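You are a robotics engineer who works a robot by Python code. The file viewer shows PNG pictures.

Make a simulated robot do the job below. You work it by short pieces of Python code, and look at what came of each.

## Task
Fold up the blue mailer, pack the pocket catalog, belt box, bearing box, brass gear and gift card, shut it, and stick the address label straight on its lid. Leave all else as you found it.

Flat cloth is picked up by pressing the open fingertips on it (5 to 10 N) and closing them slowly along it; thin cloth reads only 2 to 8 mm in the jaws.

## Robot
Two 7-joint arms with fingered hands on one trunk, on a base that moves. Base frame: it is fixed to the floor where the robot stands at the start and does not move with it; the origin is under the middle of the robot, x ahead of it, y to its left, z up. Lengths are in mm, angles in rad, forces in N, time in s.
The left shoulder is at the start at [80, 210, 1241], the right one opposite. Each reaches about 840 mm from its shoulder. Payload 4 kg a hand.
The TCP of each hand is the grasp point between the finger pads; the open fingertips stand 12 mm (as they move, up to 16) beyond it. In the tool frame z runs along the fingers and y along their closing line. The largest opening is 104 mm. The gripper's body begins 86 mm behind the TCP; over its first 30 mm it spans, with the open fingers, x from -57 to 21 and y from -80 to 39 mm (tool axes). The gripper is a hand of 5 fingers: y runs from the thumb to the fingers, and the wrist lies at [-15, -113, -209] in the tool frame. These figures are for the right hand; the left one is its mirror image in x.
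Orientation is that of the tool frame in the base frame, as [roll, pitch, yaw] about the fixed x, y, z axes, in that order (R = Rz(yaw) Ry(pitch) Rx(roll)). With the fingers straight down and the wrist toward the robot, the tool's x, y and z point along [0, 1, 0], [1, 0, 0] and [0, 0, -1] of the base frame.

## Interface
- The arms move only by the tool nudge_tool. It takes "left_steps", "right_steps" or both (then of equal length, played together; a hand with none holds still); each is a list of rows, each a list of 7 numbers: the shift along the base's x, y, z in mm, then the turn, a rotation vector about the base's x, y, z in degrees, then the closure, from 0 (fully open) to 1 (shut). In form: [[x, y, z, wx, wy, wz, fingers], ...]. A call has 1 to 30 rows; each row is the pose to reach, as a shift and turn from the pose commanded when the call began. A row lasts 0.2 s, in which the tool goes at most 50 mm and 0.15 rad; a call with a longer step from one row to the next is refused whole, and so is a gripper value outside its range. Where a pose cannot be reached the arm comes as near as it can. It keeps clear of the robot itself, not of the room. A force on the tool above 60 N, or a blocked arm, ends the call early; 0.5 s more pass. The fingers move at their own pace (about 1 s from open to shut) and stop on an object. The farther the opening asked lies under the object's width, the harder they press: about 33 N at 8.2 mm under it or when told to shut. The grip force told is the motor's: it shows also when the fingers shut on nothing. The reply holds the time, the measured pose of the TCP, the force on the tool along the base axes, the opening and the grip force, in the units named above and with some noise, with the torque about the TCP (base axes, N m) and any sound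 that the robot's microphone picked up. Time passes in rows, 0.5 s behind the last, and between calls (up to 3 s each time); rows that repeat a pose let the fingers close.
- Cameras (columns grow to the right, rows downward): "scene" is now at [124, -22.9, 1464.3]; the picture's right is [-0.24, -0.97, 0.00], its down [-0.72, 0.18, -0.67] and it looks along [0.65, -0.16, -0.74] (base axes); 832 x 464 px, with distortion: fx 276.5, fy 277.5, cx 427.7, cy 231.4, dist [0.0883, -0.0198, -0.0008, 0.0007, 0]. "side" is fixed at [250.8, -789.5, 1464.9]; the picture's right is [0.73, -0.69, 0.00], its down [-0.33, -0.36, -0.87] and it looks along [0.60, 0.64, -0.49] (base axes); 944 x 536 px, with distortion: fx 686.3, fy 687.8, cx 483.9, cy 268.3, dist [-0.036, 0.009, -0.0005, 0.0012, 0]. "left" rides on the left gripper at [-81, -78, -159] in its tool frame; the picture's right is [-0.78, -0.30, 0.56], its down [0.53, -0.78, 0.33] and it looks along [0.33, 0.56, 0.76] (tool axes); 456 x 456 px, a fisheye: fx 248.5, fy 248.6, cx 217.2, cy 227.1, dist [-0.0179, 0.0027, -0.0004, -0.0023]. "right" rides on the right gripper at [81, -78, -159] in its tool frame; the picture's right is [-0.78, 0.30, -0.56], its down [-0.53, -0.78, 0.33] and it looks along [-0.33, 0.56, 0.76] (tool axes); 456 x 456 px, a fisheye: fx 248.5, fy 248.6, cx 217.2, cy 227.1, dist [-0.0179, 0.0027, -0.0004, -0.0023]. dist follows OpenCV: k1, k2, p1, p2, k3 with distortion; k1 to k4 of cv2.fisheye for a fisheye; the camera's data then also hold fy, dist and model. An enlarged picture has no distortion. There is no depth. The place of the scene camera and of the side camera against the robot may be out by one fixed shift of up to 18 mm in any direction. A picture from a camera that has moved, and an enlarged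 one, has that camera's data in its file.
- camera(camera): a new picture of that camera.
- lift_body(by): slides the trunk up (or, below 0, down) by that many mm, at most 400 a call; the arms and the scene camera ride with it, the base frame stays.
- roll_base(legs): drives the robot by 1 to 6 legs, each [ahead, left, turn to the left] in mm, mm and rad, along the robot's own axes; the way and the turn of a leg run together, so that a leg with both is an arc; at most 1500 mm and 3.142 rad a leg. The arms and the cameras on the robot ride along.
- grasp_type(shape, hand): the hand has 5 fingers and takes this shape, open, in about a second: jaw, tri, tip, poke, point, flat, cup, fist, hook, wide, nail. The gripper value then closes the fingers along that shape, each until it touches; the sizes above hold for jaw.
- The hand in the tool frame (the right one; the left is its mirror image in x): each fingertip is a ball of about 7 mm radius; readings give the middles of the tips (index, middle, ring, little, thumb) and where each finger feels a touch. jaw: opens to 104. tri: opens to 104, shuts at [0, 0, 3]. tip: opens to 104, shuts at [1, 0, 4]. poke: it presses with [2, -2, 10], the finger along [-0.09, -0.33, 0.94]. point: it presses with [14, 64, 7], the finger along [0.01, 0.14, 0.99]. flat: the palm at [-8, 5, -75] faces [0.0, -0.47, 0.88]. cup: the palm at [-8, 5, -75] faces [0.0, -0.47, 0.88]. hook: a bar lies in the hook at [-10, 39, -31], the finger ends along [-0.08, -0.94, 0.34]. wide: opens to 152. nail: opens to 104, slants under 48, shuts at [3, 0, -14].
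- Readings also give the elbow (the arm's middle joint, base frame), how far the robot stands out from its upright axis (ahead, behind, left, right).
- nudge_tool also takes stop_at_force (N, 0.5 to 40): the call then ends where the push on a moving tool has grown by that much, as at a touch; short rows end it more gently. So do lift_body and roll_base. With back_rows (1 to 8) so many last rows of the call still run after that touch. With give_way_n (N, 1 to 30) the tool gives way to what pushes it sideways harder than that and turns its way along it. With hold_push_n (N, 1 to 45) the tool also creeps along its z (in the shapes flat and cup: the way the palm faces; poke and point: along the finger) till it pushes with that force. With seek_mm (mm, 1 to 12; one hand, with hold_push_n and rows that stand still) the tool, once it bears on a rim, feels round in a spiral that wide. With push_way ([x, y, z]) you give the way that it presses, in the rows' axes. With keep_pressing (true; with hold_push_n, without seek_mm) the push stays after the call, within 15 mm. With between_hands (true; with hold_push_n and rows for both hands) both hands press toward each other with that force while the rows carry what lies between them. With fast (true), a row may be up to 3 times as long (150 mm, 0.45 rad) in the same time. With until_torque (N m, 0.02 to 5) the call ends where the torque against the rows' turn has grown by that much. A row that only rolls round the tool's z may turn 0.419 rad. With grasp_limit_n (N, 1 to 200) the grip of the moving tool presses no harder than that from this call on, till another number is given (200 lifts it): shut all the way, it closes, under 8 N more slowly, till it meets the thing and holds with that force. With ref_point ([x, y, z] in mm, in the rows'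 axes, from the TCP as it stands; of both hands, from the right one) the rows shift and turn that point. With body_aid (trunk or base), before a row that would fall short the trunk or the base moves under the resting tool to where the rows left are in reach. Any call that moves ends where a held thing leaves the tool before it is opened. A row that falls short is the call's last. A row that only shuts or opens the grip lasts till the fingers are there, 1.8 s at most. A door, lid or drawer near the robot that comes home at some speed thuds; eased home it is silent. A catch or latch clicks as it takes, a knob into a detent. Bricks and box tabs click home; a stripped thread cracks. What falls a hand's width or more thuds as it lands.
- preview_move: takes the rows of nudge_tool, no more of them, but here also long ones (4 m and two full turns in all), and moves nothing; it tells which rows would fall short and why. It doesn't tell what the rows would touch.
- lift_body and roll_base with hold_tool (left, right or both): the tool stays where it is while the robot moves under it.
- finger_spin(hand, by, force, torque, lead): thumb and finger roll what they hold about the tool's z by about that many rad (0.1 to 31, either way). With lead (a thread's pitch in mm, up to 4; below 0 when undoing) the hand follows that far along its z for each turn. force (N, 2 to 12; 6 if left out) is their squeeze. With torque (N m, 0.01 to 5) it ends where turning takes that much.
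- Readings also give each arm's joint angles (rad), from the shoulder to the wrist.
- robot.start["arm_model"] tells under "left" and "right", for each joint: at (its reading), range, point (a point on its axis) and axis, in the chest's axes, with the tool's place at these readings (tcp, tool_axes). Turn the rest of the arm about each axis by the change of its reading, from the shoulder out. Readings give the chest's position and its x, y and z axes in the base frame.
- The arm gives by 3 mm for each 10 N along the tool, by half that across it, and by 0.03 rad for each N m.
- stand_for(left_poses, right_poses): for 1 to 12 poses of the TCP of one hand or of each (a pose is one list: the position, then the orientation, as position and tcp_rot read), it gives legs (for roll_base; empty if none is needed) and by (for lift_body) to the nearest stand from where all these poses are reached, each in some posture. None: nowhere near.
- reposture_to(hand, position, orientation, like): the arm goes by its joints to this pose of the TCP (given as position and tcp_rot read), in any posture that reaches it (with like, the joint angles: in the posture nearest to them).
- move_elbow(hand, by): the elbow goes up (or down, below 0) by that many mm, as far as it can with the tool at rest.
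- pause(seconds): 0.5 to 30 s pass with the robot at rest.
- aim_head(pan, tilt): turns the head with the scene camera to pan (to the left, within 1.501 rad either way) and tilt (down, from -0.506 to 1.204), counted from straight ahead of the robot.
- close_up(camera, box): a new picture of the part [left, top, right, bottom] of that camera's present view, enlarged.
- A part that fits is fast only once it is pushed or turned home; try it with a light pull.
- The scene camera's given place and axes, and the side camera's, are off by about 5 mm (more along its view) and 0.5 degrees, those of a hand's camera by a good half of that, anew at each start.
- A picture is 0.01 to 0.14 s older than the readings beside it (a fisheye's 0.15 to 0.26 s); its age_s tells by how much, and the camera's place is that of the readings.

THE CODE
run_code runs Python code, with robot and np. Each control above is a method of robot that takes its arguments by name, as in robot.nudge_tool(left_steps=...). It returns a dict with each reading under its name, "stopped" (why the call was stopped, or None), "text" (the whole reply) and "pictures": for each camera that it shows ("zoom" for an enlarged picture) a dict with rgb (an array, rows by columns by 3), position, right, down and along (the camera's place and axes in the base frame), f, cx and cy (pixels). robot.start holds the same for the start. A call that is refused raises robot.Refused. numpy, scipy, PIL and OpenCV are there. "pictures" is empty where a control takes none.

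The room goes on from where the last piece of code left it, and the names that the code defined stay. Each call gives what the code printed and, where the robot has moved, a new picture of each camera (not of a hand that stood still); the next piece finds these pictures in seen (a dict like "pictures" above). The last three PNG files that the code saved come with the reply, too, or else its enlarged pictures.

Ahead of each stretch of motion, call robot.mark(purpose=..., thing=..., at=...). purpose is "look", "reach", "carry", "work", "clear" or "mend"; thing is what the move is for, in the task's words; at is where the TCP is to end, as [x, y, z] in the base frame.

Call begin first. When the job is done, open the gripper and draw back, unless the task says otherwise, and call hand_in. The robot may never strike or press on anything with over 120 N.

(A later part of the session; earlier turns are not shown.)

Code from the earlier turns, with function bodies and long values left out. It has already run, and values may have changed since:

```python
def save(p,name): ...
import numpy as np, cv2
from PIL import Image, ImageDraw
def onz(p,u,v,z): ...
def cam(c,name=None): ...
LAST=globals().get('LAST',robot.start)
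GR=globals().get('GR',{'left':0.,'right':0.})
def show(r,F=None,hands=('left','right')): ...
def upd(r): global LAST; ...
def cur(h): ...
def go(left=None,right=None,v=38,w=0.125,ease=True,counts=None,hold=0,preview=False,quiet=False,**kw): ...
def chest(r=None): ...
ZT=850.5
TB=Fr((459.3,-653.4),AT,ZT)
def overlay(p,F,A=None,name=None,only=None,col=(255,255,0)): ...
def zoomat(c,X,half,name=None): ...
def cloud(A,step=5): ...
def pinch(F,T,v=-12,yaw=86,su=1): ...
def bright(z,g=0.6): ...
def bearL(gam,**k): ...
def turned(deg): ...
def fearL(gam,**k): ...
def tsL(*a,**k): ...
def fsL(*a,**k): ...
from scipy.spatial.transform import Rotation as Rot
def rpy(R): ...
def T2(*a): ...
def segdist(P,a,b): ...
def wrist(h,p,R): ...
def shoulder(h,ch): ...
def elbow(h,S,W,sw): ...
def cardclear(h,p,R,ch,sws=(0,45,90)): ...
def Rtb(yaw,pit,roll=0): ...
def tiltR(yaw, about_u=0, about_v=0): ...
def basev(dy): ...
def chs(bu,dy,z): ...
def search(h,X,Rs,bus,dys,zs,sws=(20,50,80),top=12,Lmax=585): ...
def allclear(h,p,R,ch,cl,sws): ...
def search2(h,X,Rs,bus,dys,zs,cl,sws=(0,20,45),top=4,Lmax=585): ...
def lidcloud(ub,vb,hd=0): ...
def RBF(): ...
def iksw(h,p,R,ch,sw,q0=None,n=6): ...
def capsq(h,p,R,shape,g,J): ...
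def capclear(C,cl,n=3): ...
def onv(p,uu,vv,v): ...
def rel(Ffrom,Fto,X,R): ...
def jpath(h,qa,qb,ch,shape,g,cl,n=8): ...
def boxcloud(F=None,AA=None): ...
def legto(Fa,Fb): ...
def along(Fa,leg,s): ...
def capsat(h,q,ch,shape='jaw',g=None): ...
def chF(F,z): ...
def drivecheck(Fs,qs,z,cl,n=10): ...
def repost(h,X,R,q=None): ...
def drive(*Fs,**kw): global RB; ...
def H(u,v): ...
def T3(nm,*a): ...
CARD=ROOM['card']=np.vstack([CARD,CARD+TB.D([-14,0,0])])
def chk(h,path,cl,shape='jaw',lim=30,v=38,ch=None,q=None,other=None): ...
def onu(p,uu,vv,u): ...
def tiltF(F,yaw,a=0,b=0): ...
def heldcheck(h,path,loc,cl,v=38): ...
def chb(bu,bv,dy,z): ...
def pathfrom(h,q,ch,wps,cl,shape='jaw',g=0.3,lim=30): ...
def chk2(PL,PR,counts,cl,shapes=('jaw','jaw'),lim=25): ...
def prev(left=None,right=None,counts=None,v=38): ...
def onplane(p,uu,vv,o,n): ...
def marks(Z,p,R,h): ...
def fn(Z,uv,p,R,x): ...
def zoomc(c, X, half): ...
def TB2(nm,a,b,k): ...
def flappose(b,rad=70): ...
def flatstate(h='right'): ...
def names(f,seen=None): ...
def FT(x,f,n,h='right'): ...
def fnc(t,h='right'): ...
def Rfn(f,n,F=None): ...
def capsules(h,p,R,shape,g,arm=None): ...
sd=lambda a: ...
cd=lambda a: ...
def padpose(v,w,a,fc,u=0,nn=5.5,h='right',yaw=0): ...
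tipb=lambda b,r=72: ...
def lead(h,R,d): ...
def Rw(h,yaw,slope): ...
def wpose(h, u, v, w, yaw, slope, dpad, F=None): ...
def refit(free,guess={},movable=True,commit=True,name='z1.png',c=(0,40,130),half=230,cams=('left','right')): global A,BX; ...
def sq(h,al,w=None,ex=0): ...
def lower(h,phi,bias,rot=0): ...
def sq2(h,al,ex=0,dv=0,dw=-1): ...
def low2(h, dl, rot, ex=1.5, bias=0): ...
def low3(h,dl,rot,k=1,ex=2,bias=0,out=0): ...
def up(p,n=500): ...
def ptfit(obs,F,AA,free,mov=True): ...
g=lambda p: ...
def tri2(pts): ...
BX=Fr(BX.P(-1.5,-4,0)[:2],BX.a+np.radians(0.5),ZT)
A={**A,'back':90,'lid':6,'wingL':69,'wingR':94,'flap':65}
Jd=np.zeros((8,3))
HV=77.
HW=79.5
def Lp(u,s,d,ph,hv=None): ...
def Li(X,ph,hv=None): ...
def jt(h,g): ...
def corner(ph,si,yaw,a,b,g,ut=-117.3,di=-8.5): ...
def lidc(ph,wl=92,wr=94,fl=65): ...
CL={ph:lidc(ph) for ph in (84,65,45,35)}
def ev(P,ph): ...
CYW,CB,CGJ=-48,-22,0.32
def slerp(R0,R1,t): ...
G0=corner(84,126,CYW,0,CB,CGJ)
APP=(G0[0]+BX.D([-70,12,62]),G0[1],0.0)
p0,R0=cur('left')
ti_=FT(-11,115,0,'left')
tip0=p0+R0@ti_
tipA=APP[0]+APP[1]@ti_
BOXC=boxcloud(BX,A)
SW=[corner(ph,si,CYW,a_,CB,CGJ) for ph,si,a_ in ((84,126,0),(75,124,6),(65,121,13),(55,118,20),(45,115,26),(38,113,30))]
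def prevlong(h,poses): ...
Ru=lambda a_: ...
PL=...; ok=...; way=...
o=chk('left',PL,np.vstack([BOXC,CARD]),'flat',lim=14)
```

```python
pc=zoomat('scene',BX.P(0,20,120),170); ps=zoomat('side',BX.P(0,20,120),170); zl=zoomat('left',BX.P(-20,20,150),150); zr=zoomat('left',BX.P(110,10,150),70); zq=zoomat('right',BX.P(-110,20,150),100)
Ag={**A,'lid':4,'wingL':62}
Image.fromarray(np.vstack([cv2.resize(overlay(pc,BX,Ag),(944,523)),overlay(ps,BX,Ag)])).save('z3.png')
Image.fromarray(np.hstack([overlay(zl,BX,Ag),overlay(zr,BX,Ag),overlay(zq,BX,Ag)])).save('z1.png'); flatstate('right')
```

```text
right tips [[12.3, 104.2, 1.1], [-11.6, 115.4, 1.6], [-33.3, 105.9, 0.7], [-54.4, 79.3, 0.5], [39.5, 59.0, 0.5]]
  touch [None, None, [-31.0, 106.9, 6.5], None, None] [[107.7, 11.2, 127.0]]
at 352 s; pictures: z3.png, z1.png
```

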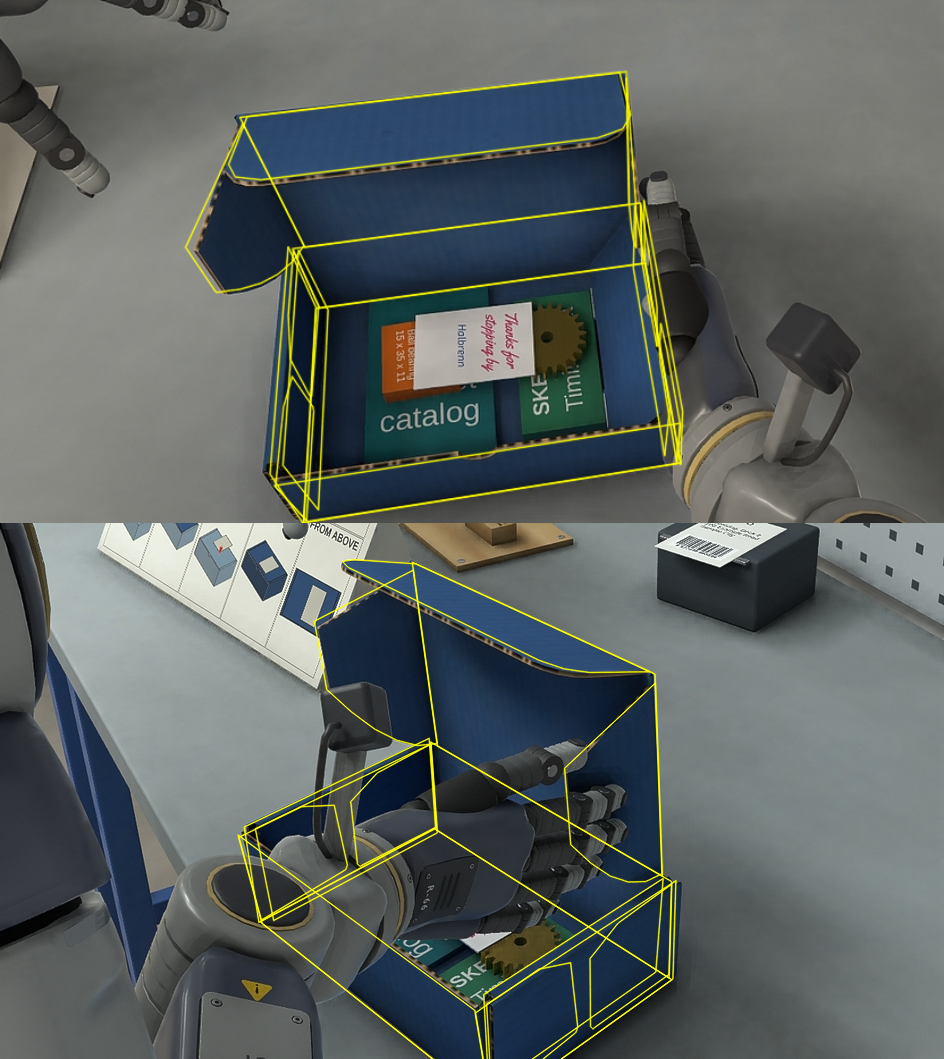

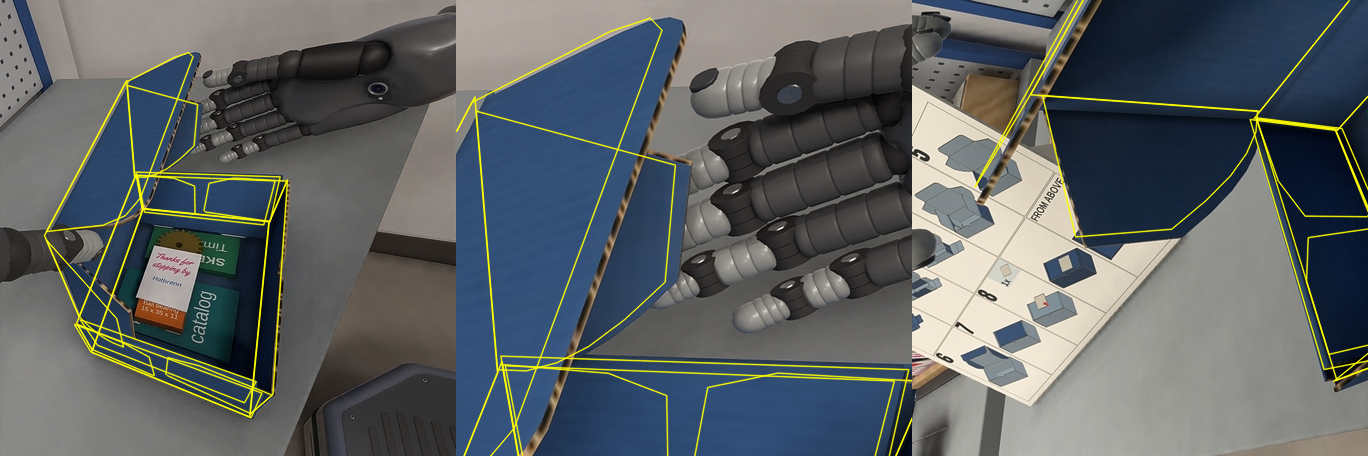

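```python
A={**A,'lid':5,'wingL':66}; BOXC=boxcloud(BX,A)
G0=corner(84,126,CYW,0,CB,CGJ); pG,RG,_=G0
PL=[(pG+BX.D([-52,12,25]),RG,CGJ*0.7),(pG+BX.D([-33,9,3]),RG,CGJ),(pG+BX.D([-14,5,0]),RG,CGJ),(pG+BX.D([0,1,0]),RG,CGJ)]
print(chk('left',PL[:2],BOXC,'jaw',lim=6))
t=prev(PL,None,counts=[3,2,2,2]); print(t[:30])
if 'every row' in t:
    robot.mark(purpose='work',thing='left wing of the lid',at=[float(x) for x in pG])
    r=go(left=PL,counts=[3,2,2,2],quiet=True); show(r,BX)
    def jstate(h):
        p,R=cur(h); print(h,'tips',[BX.inv(p+R@np.array(t)).round(1).tolist() for t in LAST[h+'_fingertips']]); T=LAST.get(h+'_touch')
        if isinstance(T,list): print('  touch',[BX.inv(p+R@np.array(t)).round(1).tolist() if t else None for t in T])
    jstate('left'); flatstate('right')
    pc=zoomat('scene',BX.P(0,20,120),170); zq=zoomat('right',BX.P(-110,20,150),100); Ag={**A,'lid':5,'wingL':92}
    Image.fromarray(np.hstack([overlay(pc,BX,Ag)[:456],overlay(zq,BX,Ag)])).save('z1.png')
```

```text
rows 2 worst (8, 'indextip') end q [0.85, 1.46, -1.88, 1.34, -0.65, 0.62, 2.2] elbow [-838. -228.  452.]
(True, 8)
every row is in reach
left fin
t 355.2 stopped: None
  left tcp [-87.5  47.9 196. ] F [-1.3 -0.   0. ] T [-0.01, 0.03, 0.01] gap 72.5 grip 0.1 q [0.79, 1.53, -1.98, 1.43, -0.53, 0.48, 2.18]
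  right tcp [ 44.8 -42.6 186.7] F [1.4 0.1 0.1] T [-0.01, -0.02, -0.06] gap 95.9 grip 0.1 q [1.69, 0.57, -2.54, 2.0, -0.8, -0.64, 3.02]
   | left_touch: [[-10.5, 39.3, 4.5], -, -, -, [-3.3, -40.3, 5.9]]
   | right_touch: [-, -, [-30.0, 95.2, -17.8], -, -]
   | left joints allow a turn about the tool's z of: [5.585, -0.349]
left tips [[-52.7, 72.2, 206.1], [-62.9, 84.2, 201.4], [-74.6, 97.1, 200.9], [-90.0, 108.5, 208.9], [-117.9, 17.5, 180.0]]
  touch [[-52.2, 66.3, 205.4], None, None, None, [-111.1, 18.5, 180.1]]
right tips [[12.3, 104.2, 1.1], [-10.6, 115.1, 0.4], [-31.6, 104.5, 3.0], [-54.4, 79.3, 0.5], [39.5, 59.0, 0.5]]
  touch [None, None, [-30.0, 106.5, 8.0], None, None] [[106.8, 11.8, 127.7]]
at 355 s; pictures: scene, left, side, z1.png
```

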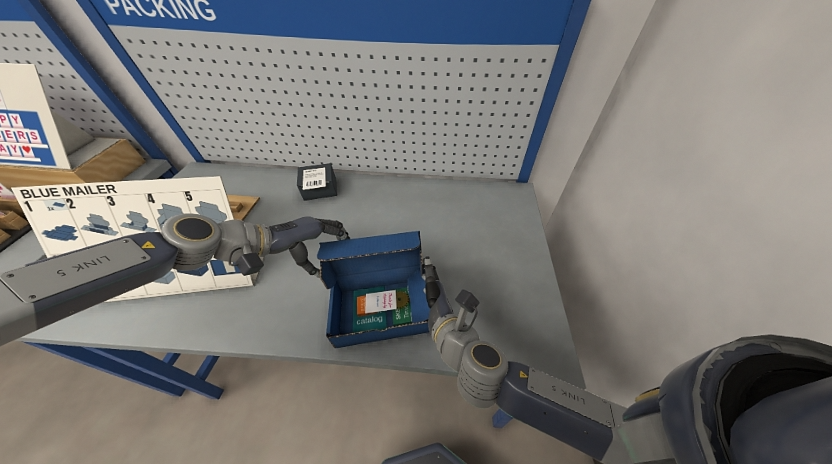

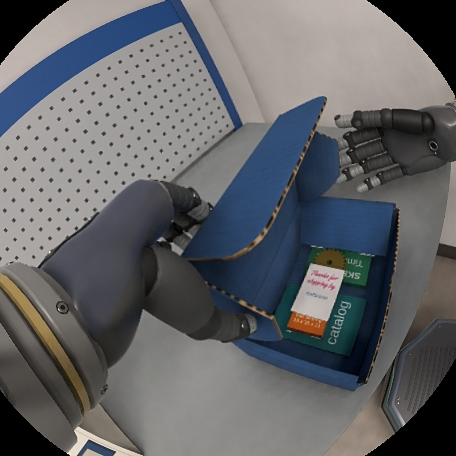

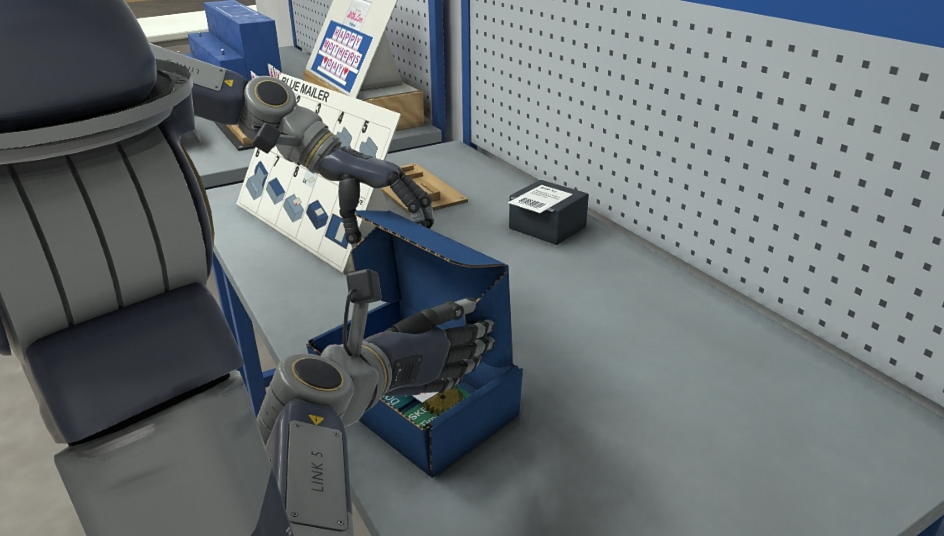

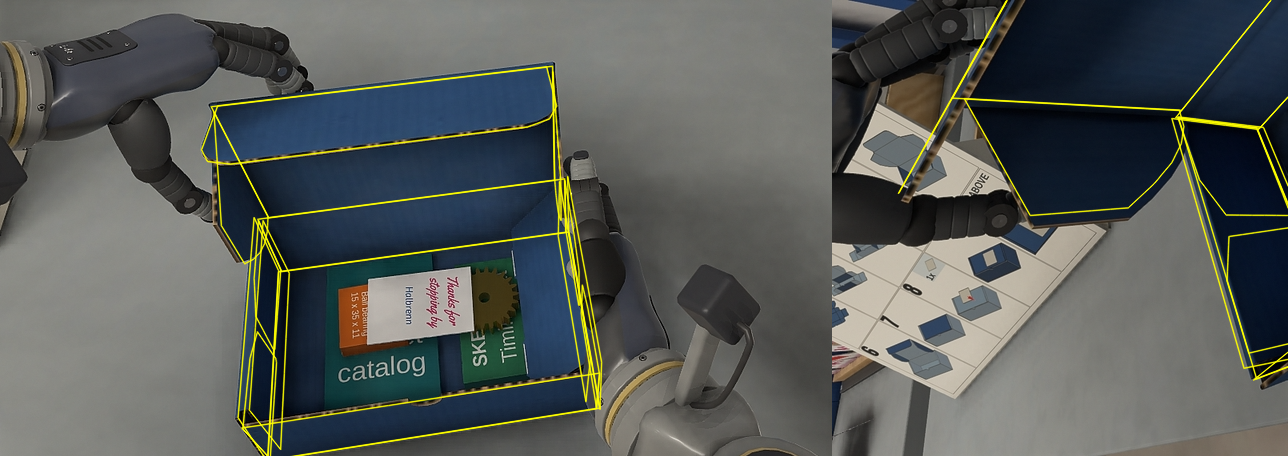

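```python
def sw(ph,ut=-115.6): 
    return corner(ph,np.interp(ph,[30,45,60,84],[112,114,118,126]),CYW,np.interp(ph,[30,45,84],[30,25,0]),CB,CGJ,ut=ut)
PHS=(83,80,76,72,68,64,61,60)
PL=[sw(x) for x in PHS]
t=prev(PL,None,counts=[1]*len(PL)); print(t[:30])
if 'every row' in t:
    robot.mark(purpose='work',thing='lid of the blue mailer',at=[float(x) for x in PL[-1][0]])
    r=go(left=PL,counts=[1]*len(PL),ease=False,quiet=True); show(r,BX)
    jstate('left'); flatstate('right')
    pc=zoomat('scene',BX.P(0,20,100),170); ps=zoomat('side',BX.P(0,20,100),170); zq=zoomat('right',BX.P(-110,20,120),100); Ag={**A,'lid':30,'wingL':92}
    Image.fromarray(np.hstack([overlay(pc,BX,Ag)[:456],overlay(zq,BX,Ag)])).save('z1.png'); Image.fromarray(overlay(ps,BX,Ag)).save('z2.png')
```

```text
every row is in reach
left fin
t 357.5 stopped: None
  left tcp [-92.7   1.1 170.6] F [-0.8  1.8  1.8] T [-0.01, 0.0, 0.02] gap 60.6 grip 0.8 q [1.04, 1.36, -2.06, 1.74, -0.69, 0.09, 1.99]
  right tcp [ 44.5 -42.6 187. ] F [ 1.   0.4 -0.4] T [-0.04, -0.03, -0.08] gap 95.9 grip 0.0 q [1.68, 0.57, -2.54, 2.0, -0.8, -0.64, 3.01]
   | left_touch: [[-9.8, 35.0, 3.7], -, -, -, [-3.3, -34.4, 5.2]]
   | right_touch: [-, -, [-33.4, 96.0, -22.1], -, -]
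   | left joints allow a turn about the tool's z of: [5.061, -2.967]
left tips [[-63.2, 22.8, 184.8], [-76.3, 33.5, 183.3], [-92.5, 40.8, 181.7], [-105.8, 50.8, 193.5], [-116.5, -22.9, 150.8]]
  touch [[-62.9, 17.8, 183.6], None, None, None, [-109.8, -22.1, 150.9]]
right tips [[12.3, 104.2, 1.1], [-10.6, 115.1, 0.4], [-33.0, 105.8, -1.3], [-54.4, 79.3, 0.5], [39.5, 59.0, 0.5]]
  touch [None, None, [-33.4, 105.2, 3.8], None, None] [[110.2, 9.0, 125.1]]
at 358 s; pictures: scene, left, side, z1.png, z2.png
```

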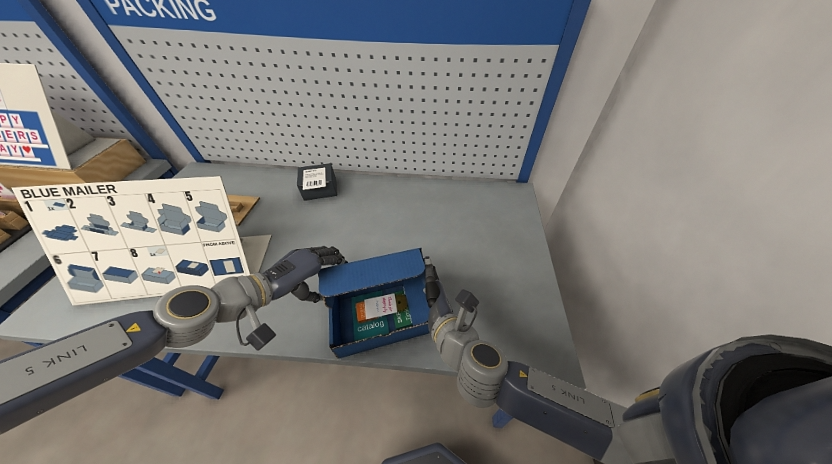

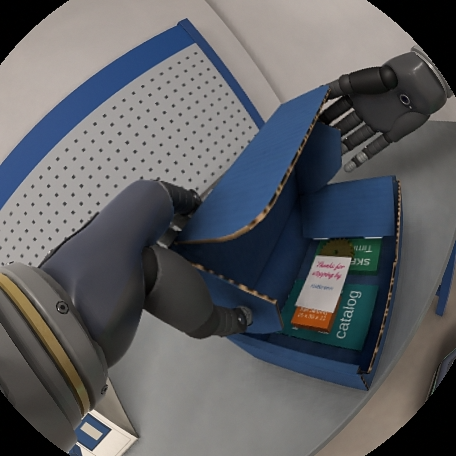

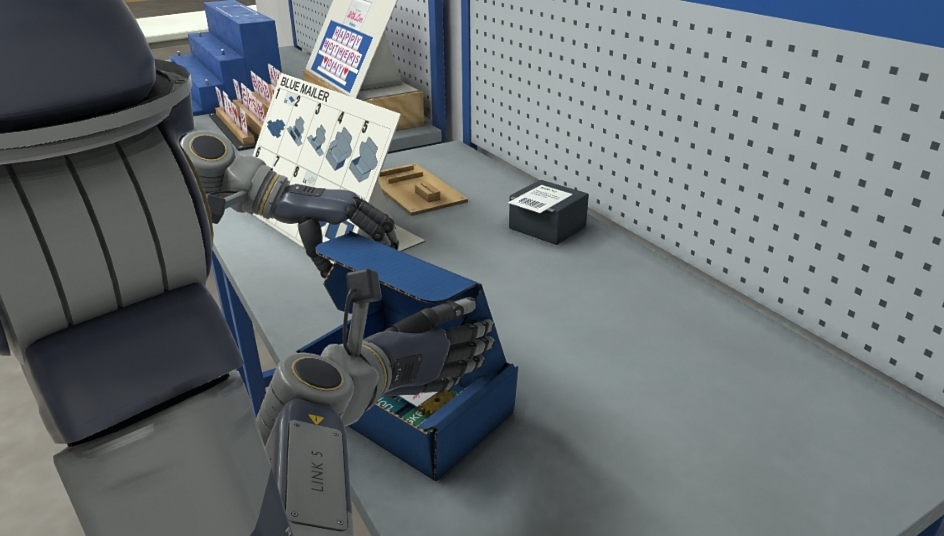

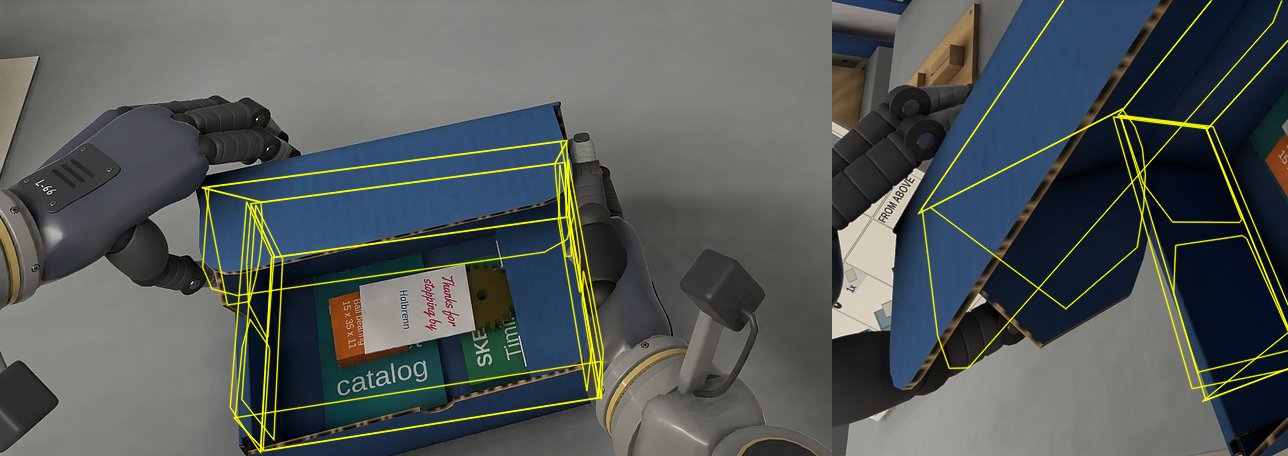

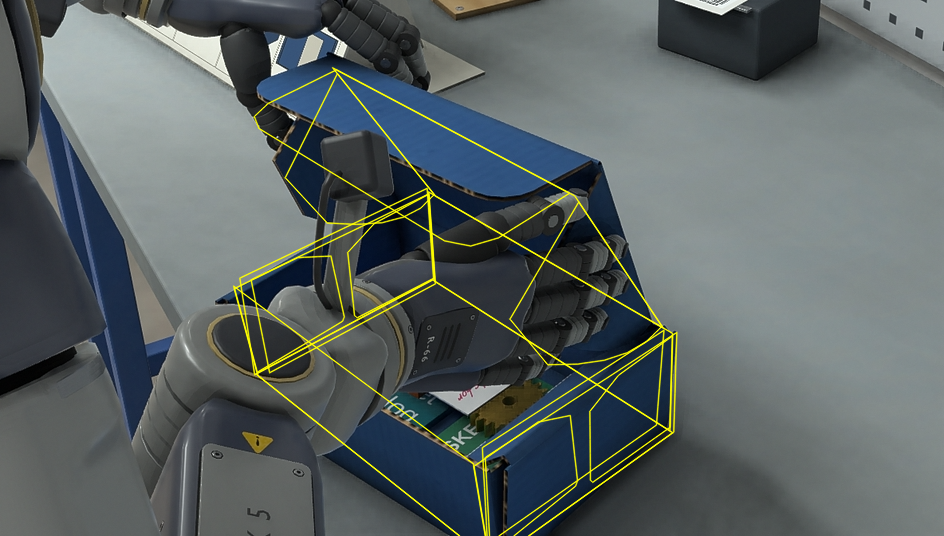

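```python
pc=zoomat('scene',BX.P(0,-10,90),175); ps=zoomat('side',BX.P(0,-10,90),175)
a=zoomat('right',BX.P(-110,30,90),60); b=zoomat('left',BX.P(110,40,90),60); c=zoomat('side',BX.P(112,45,85),60)
save(pc,'z1.png'); Image.fromarray(np.hstack([g(a),g(b)])).save('z2.png'); Image.fromarray(np.vstack([ps['rgb'].astype(np.uint8),g(c)])).save('z3.png')
```

```text
at 358 s; pictures: z1.png, z2.png, z3.png
```

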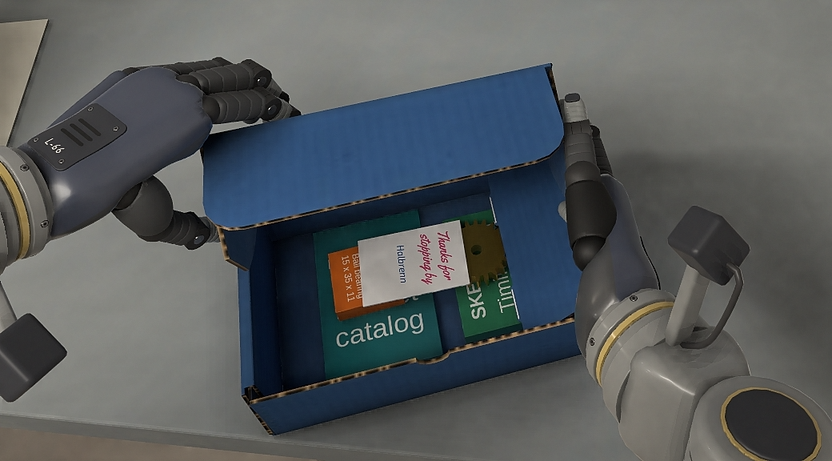

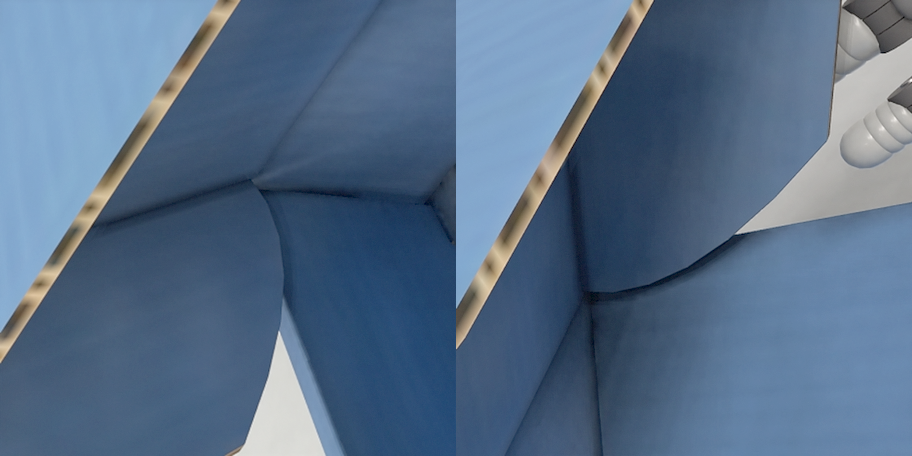

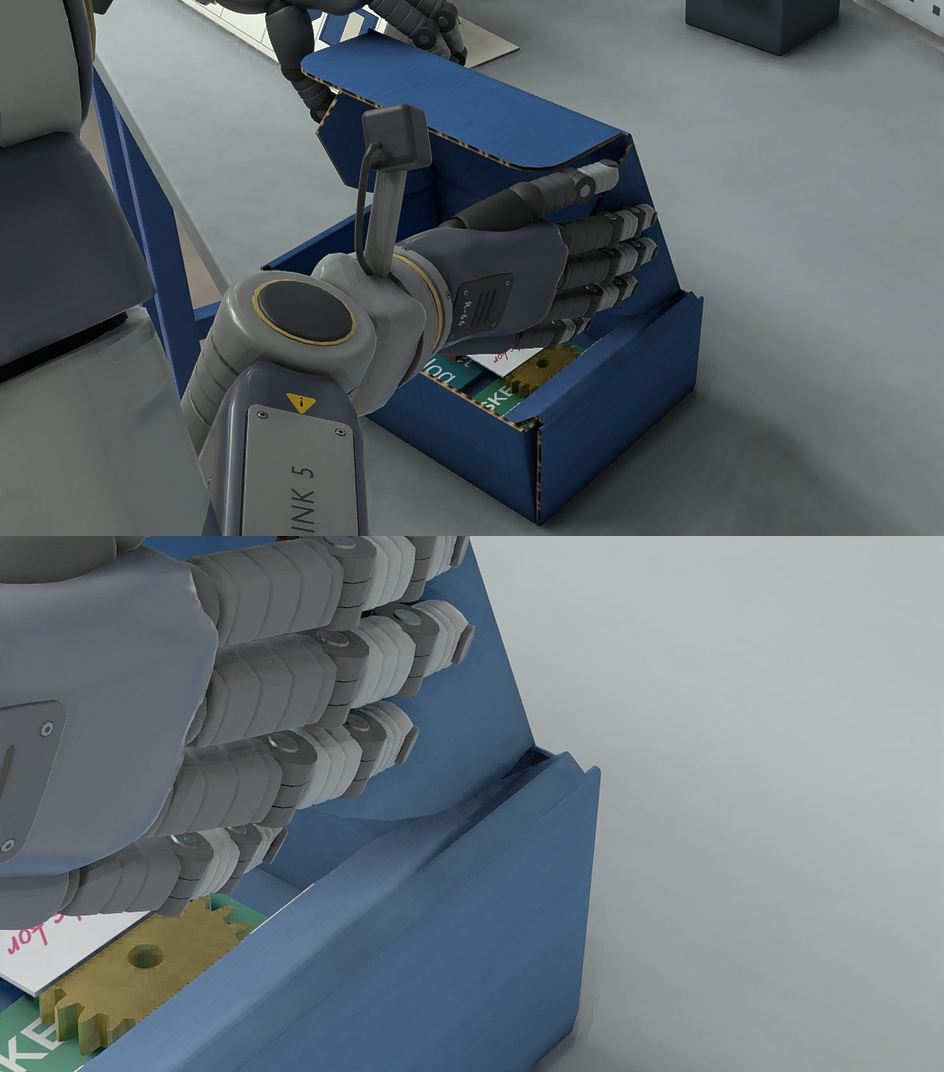

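```python
obs=[(pc,'lid',2,(550,66)),(pc,(-122,-78.5,0),0,(273,435)),(pc,'flap',5,(232,227)),(pc,'flap',4,(525,164)),
 (ps,'lid',2,(629,134)),(ps,'lid',3,(373,30)),(ps,(122,78,0),0,(696,390)),(ps,(122,-78.5,0),0,(540,524)),(ps,(122,78,83.5),0,(703,297)),
 (a,'wingL',0,(252,180)),(b,'wingR',0,(586-456,294)),(b,'wingR',5,(829-456,134))]
F3,A3=ptfit(obs,BX,{**A,'lid':20,'wingL':92,'wingR':96},('back','lid','wingR','flap'))
Image.fromarray(np.vstack([cv2.resize(overlay(pc,F3,A3),(944,523)),overlay(ps,F3,A3)])).save('z3.png')
Image.fromarray(np.hstack([overlay(cam('left'),F3,A3),overlay(cam('right'),F3,A3)])).save('z1.png')
p,R=cur('left'); print([F3.inv(p+R@np.array(t)).round(1) for t in LAST['left_touch'] if t]); p,R=cur('right'); print([F3.inv(p+R@np.array(t)).round(1) for t in LAST['right_touch'] if t])
print(TB.inv(F3.o),np.degrees(F3.a-TB.a),TB.inv(F3.P(-122,-78,0)))
```

```text
shift [ 0.9 -9.8  5.7] {'back': 98.3, 'lid': 9.1, 'wingR': 93.0, 'flap': 69.0} res [[0.4, -0.9], [-1.1, -2.3], [4.9, 0.4], [9.1, -2.1], [-0.8, -0.2], [-3.5, -1.8], [-0.2, -0.7], [-0.8, 1.8], [-3.0, -5.3], [-2.4, -0.5], [0.6, -1.6], [0.3, 0.1]]
[array([-60.7,  33.8, 183.6]), array([-111.4,   -1.2,  150.9])]
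[array([110.7,   7.8, 125.1])]
[-481.8  114.3    0. ] 19.63538166239182 [-570.5   -0.2    0. ]
at 358 s; pictures: z3.png, z1.png
```

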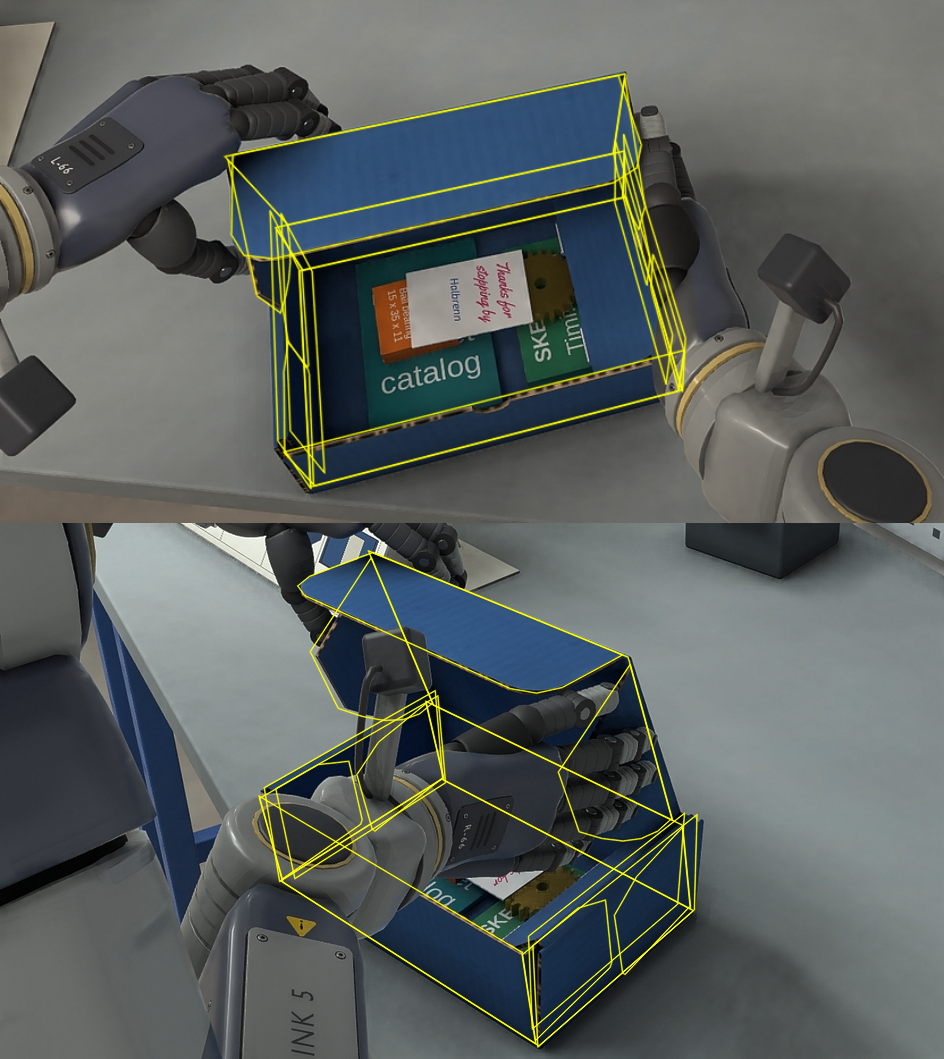

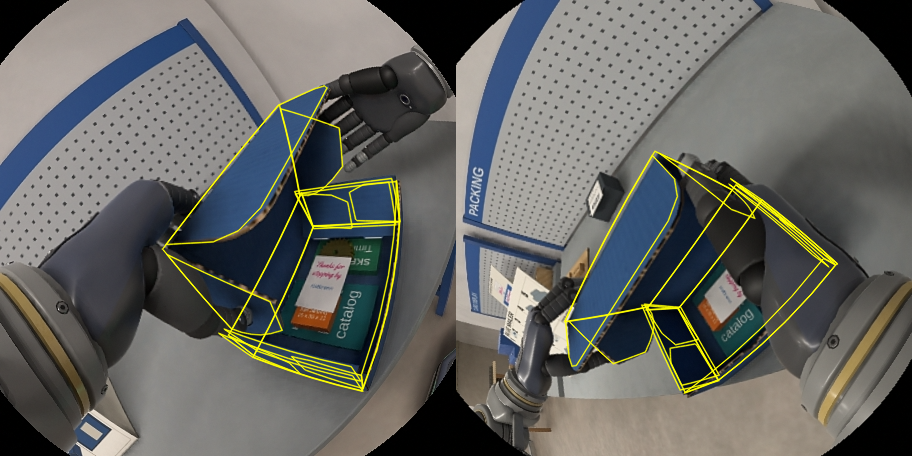

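```python
X,e=tri2([(b,(130,294)),(c,(535,211))]); print('hinge R',F3.inv(X).round(1),e,'wall corner',F3.inv(onz(c,600,231,ZT+83.5)).round(1),F3.inv(onz(c,567,216,ZT+83.5)).round(1))
BX,A=F3,A3; BOXC=boxcloud(BX,A)
def tuck(ph,be,hv,si,aa,u=25,yaw=0,opn=0,di=-8.5):
    Fi=Lp(0,si,di,ph,hv)[1:]; Cr=Lp(0,149,0,ph,hv)[1:]; an=ph-be
    Th=Cr+aa*np.array([-cd(an),sd(an)])+8.5*np.array([sd(an),cd(an)])
    dl=Fi-Th; a_=np.degrees(np.arctan2(dl[1],dl[0])); L=np.linalg.norm(dl)/cd(yaw)
    g_=1-((L-0.7)/2-7)/52; R=tiltF(BX,yaw,a_,0); ti,tt_=jt('right',g_)
    p=BX.P(u,*Th)-R@tt_
    return p,R,g_
def info(P): 
    p,R,g_=P; z=BX.inv(BX.o+R[:,2]); return BX.inv(p).round().tolist(),'a',round(np.degrees(np.arctan2(z[1],-z[2]))),'g',round(g_,2),'wrist',BX.inv(p+R@np.array([-15,-113,-209])).round().tolist()
TK=[(72.5,68,67,122,54),(62,72,68,118,52),(50,80,71,114,49),(40,90,75,112,46),(32,98,79,112,44),(28,100,80,112,43),(22,98,80,112,42)]
for k in TK: print(k,info(tuck(*k)))
T0=tuck(*TK[0]); APR=(T0[0]-T0[1][:,2]*62+BX.D([25,0,0]),T0[1],0.0)
p0,R0=cur('right'); ti_=FT(-11,115,0,'right'); tip0=p0+R0@ti_; tipA=APR[0]+APR[1]@ti_
print(BX.inv(tip0).round(),BX.inv(tipA).round())
R1=Ru(-12)@R0
way=[(tip0+BX.D([24,0,6]),R1),(tip0+BX.D([50,15,40]),slerp(R1,APR[1],0.2)),(tip0+BX.D([50,60,75]),slerp(R1,APR[1],0.5)),(tipA+BX.D([55,-10,8]),slerp(R1,APR[1],0.85))]
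PR=[(X-R@ti_,R,0.0) for X,R in way]+[APR]
print(prev(None,PR)[:300])
pL,RL=cur('left'); CLf=capsat('left',LAST['left_joint angles'],chest())
print(chk('right',PR,BOXC,'flat',lim=16,other=CLf))
print(prevlong('right',PR+[tuck(*k) for k in TK])[:400])
```

```text
hinge R [111.9  69.9  79.7] [3.0, 3.0] wall corner [129.3  73.5  83.5] [120.1  73.3  83.5]
(72.5, 68, 67, 122, 54) ([25.0, 5.0, 218.0], 'a', -27, 'g', np.float64(0.39), 'wrist', [40.0, 1.0, 456.0])
(62, 72, 68, 118, 52) ([25.0, -16.0, 201.0], 'a', -17, 'g', np.float64(0.39), 'wrist', [40.0, -64.0, 434.0])
(50, 80, 71, 114, 49) ([25.0, -33.0, 177.0], 'a', -3, 'g', np.float64(0.41), 'wrist', [40.0, -134.0, 392.0])
(40, 90, 75, 112, 46) ([25.0, -40.0, 154.0], 'a', 10, 'g', np.float64(0.46), 'wrist', [40.0, -188.0, 340.0])
(32, 98, 79, 112, 44) ([25.0, -43.0, 136.0], 'a', 22, 'g', np.float64(0.5), 'wrist', [40.0, -225.0, 289.0])
(28, 100, 80, 112, 43) ([25.0, -45.0, 128.0], 'a', 26, 'g', np.float64(0.52), 'wrist', [40.0, -238.0, 266.0])
(22, 98, 80, 112, 42) ([25.0, -50.0, 115.0], 'a', 30, 'g', np.float64(0.52), 'wrist', [40.0, -253.0, 239.0])
[119.  24. 142.] [ 61. 138. 243.]
every row is in reach
right fingertips at the last pose, as now bent (base frame): [[802.0, -224.0, 1103.0], [812.0, -246.0, 1094.0], [812.0, -268.0, 1102.0], [799.0, -292.0, 1123.0], [774.0, -200.0, 1140.0]]
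[-426.   98.  192.] [(1, 'thumb'), (2, 'littletip')] 0 0 (169, 'index', 'indextip')
[-415.  109.  203.] [(15, 'littletip'), (17, 'little')] 0 0 (182, 'index', 'indextip')
rows 17 worst (1, 'thumb') end q [0.33, 1.67, -1.58, 1.31, 1.53, -1.49, 0.97] elbow [-136.  104.  509.]
(True, 1)
every row is in reach
right fingertips at the last pose, as now bent (base frame): [[690.0, -214.0, 1037.0], [705.0, -236.0, 1037.0], [699.0, -259.0, 1039.0], [676.0, -284.0, 1036.0], [642.0, -193.0, 1036.0]]
at 358 s; pictures: scene, side
```

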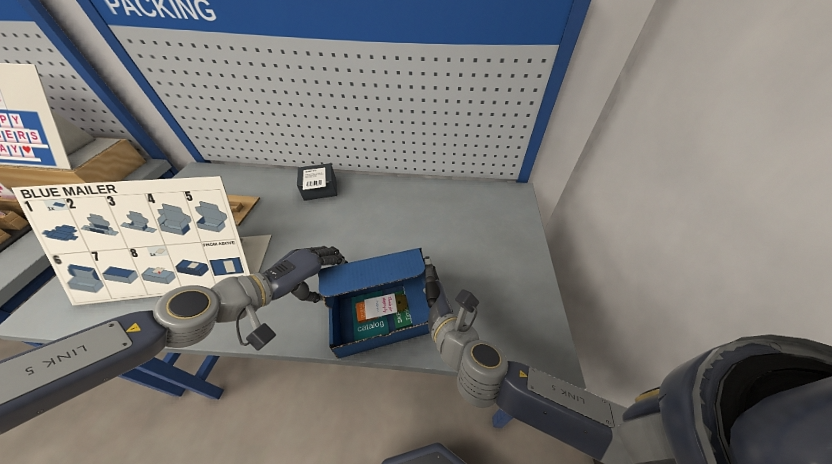

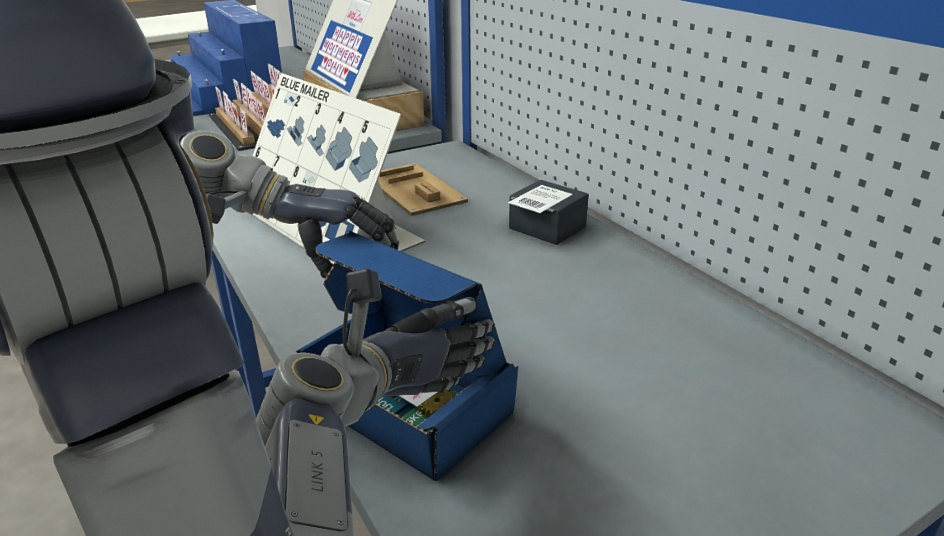

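```python
robot.mark(purpose='reach',thing='lid and tuck flap of the blue mailer',at=[float(x) for x in APR[0]])
r=go(right=PR,quiet=True); show(r,BX)
r=upd(robot.grasp_type(shape='jaw',hand='right')); GR['right']=0; print(r['stopped'])
jstate('left')
pc=zoomat('scene',BX.P(0,-10,90),175); ps=zoomat('side',BX.P(0,-10,90),175)
Image.fromarray(np.vstack([cv2.resize(overlay(pc,BX,A),(944,523)),overlay(ps,BX,A)])).save('z3.png'); save(ps,'z2.png')
```

```text
t 361.6 stopped: None
  left tcp [-92.2  20.2 170.7] F [-1.5  1.2  0.4] T [-0.04, 0.03, -0.01] gap 61.1 grip 0.6 q [1.04, 1.37, -2.06, 1.75, -0.69, 0.08, 1.99]
  right tcp [ 48.6  33.5 274.9] F [0.4 0.5 0. ] T [0.01, 0.01, -0.01] gap 95.9 grip 0.1 q [0.32, 1.82, -1.76, 1.33, 1.72, -1.35, 0.97]
   | left_touch: [[-9.7, 34.6, 3.5], -, -, -, [-4.0, -34.9, 6.3]]
   | right joints allow a turn about the tool's z of: [1.396, -1.92]
None
left tips [[-60.7, 38.9, 184.8], [-72.7, 50.9, 183.3], [-88.2, 59.7, 181.7], [-100.3, 71.1, 193.6], [-118.5, -1.3, 151.0]]
  touch [[-61.2, 32.8, 183.1], None, None, None, [-111.0, -1.4, 150.3]]
at 362 s; pictures: scene, right, side, z3.png, z2.png
```

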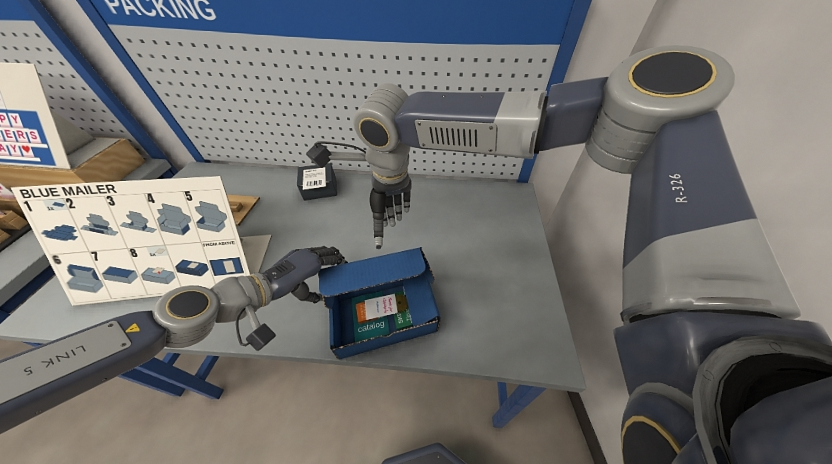

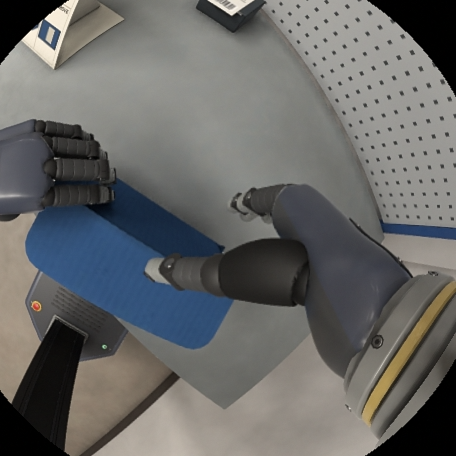

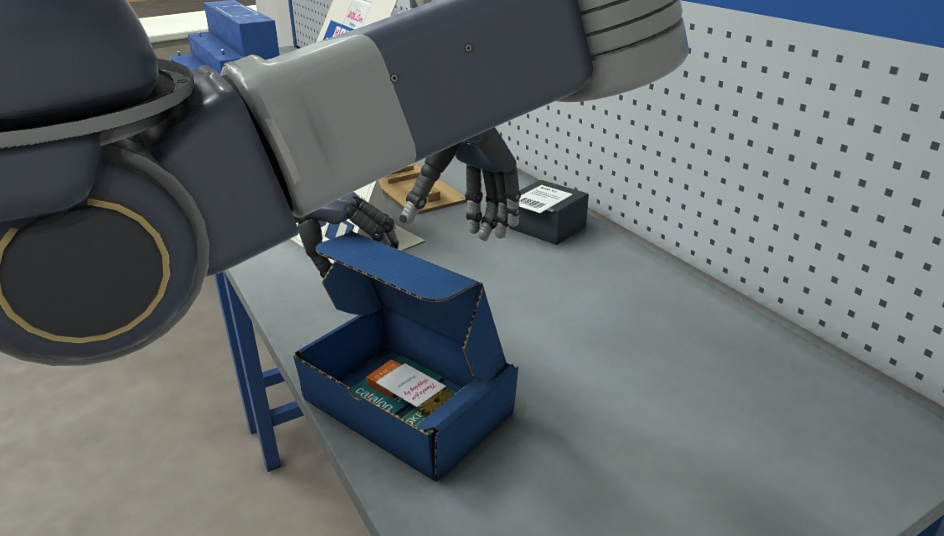

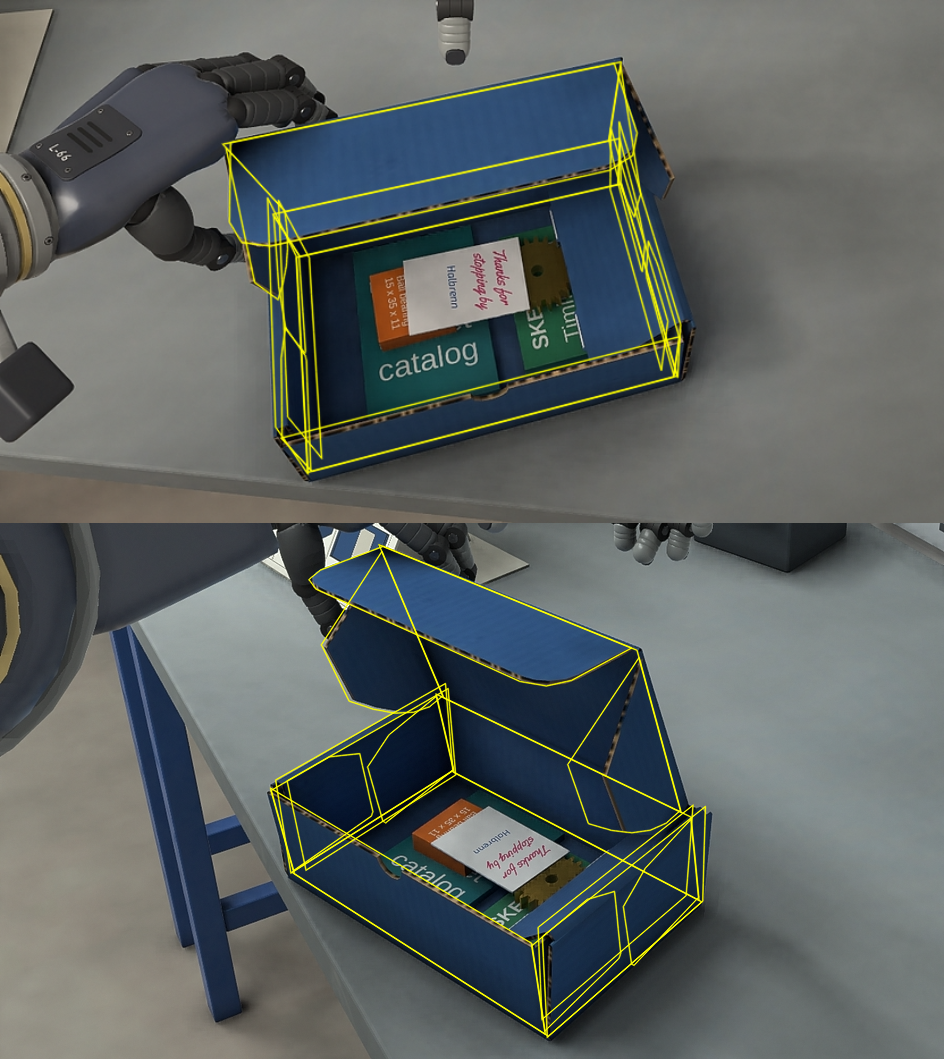

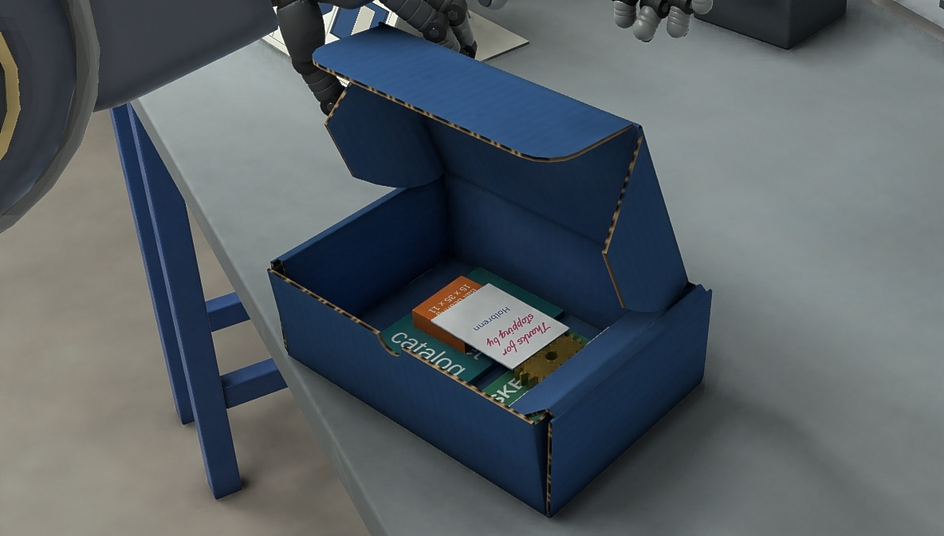

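```python
c=zoomat('side',BX.P(116,45,90),45); b=zoomat('left',BX.P(115,40,90),50); d=zoomat('scene',BX.P(120,20,110),60)
Image.fromarray(g(c)).save('z1.png'); Image.fromarray(g(b)).resize((800,800),Image.LANCZOS).save('z2.png'); Image.fromarray(g(d)).save('z3.png')
```

```text
at 362 s; pictures: z1.png, z2.png, z3.png
```

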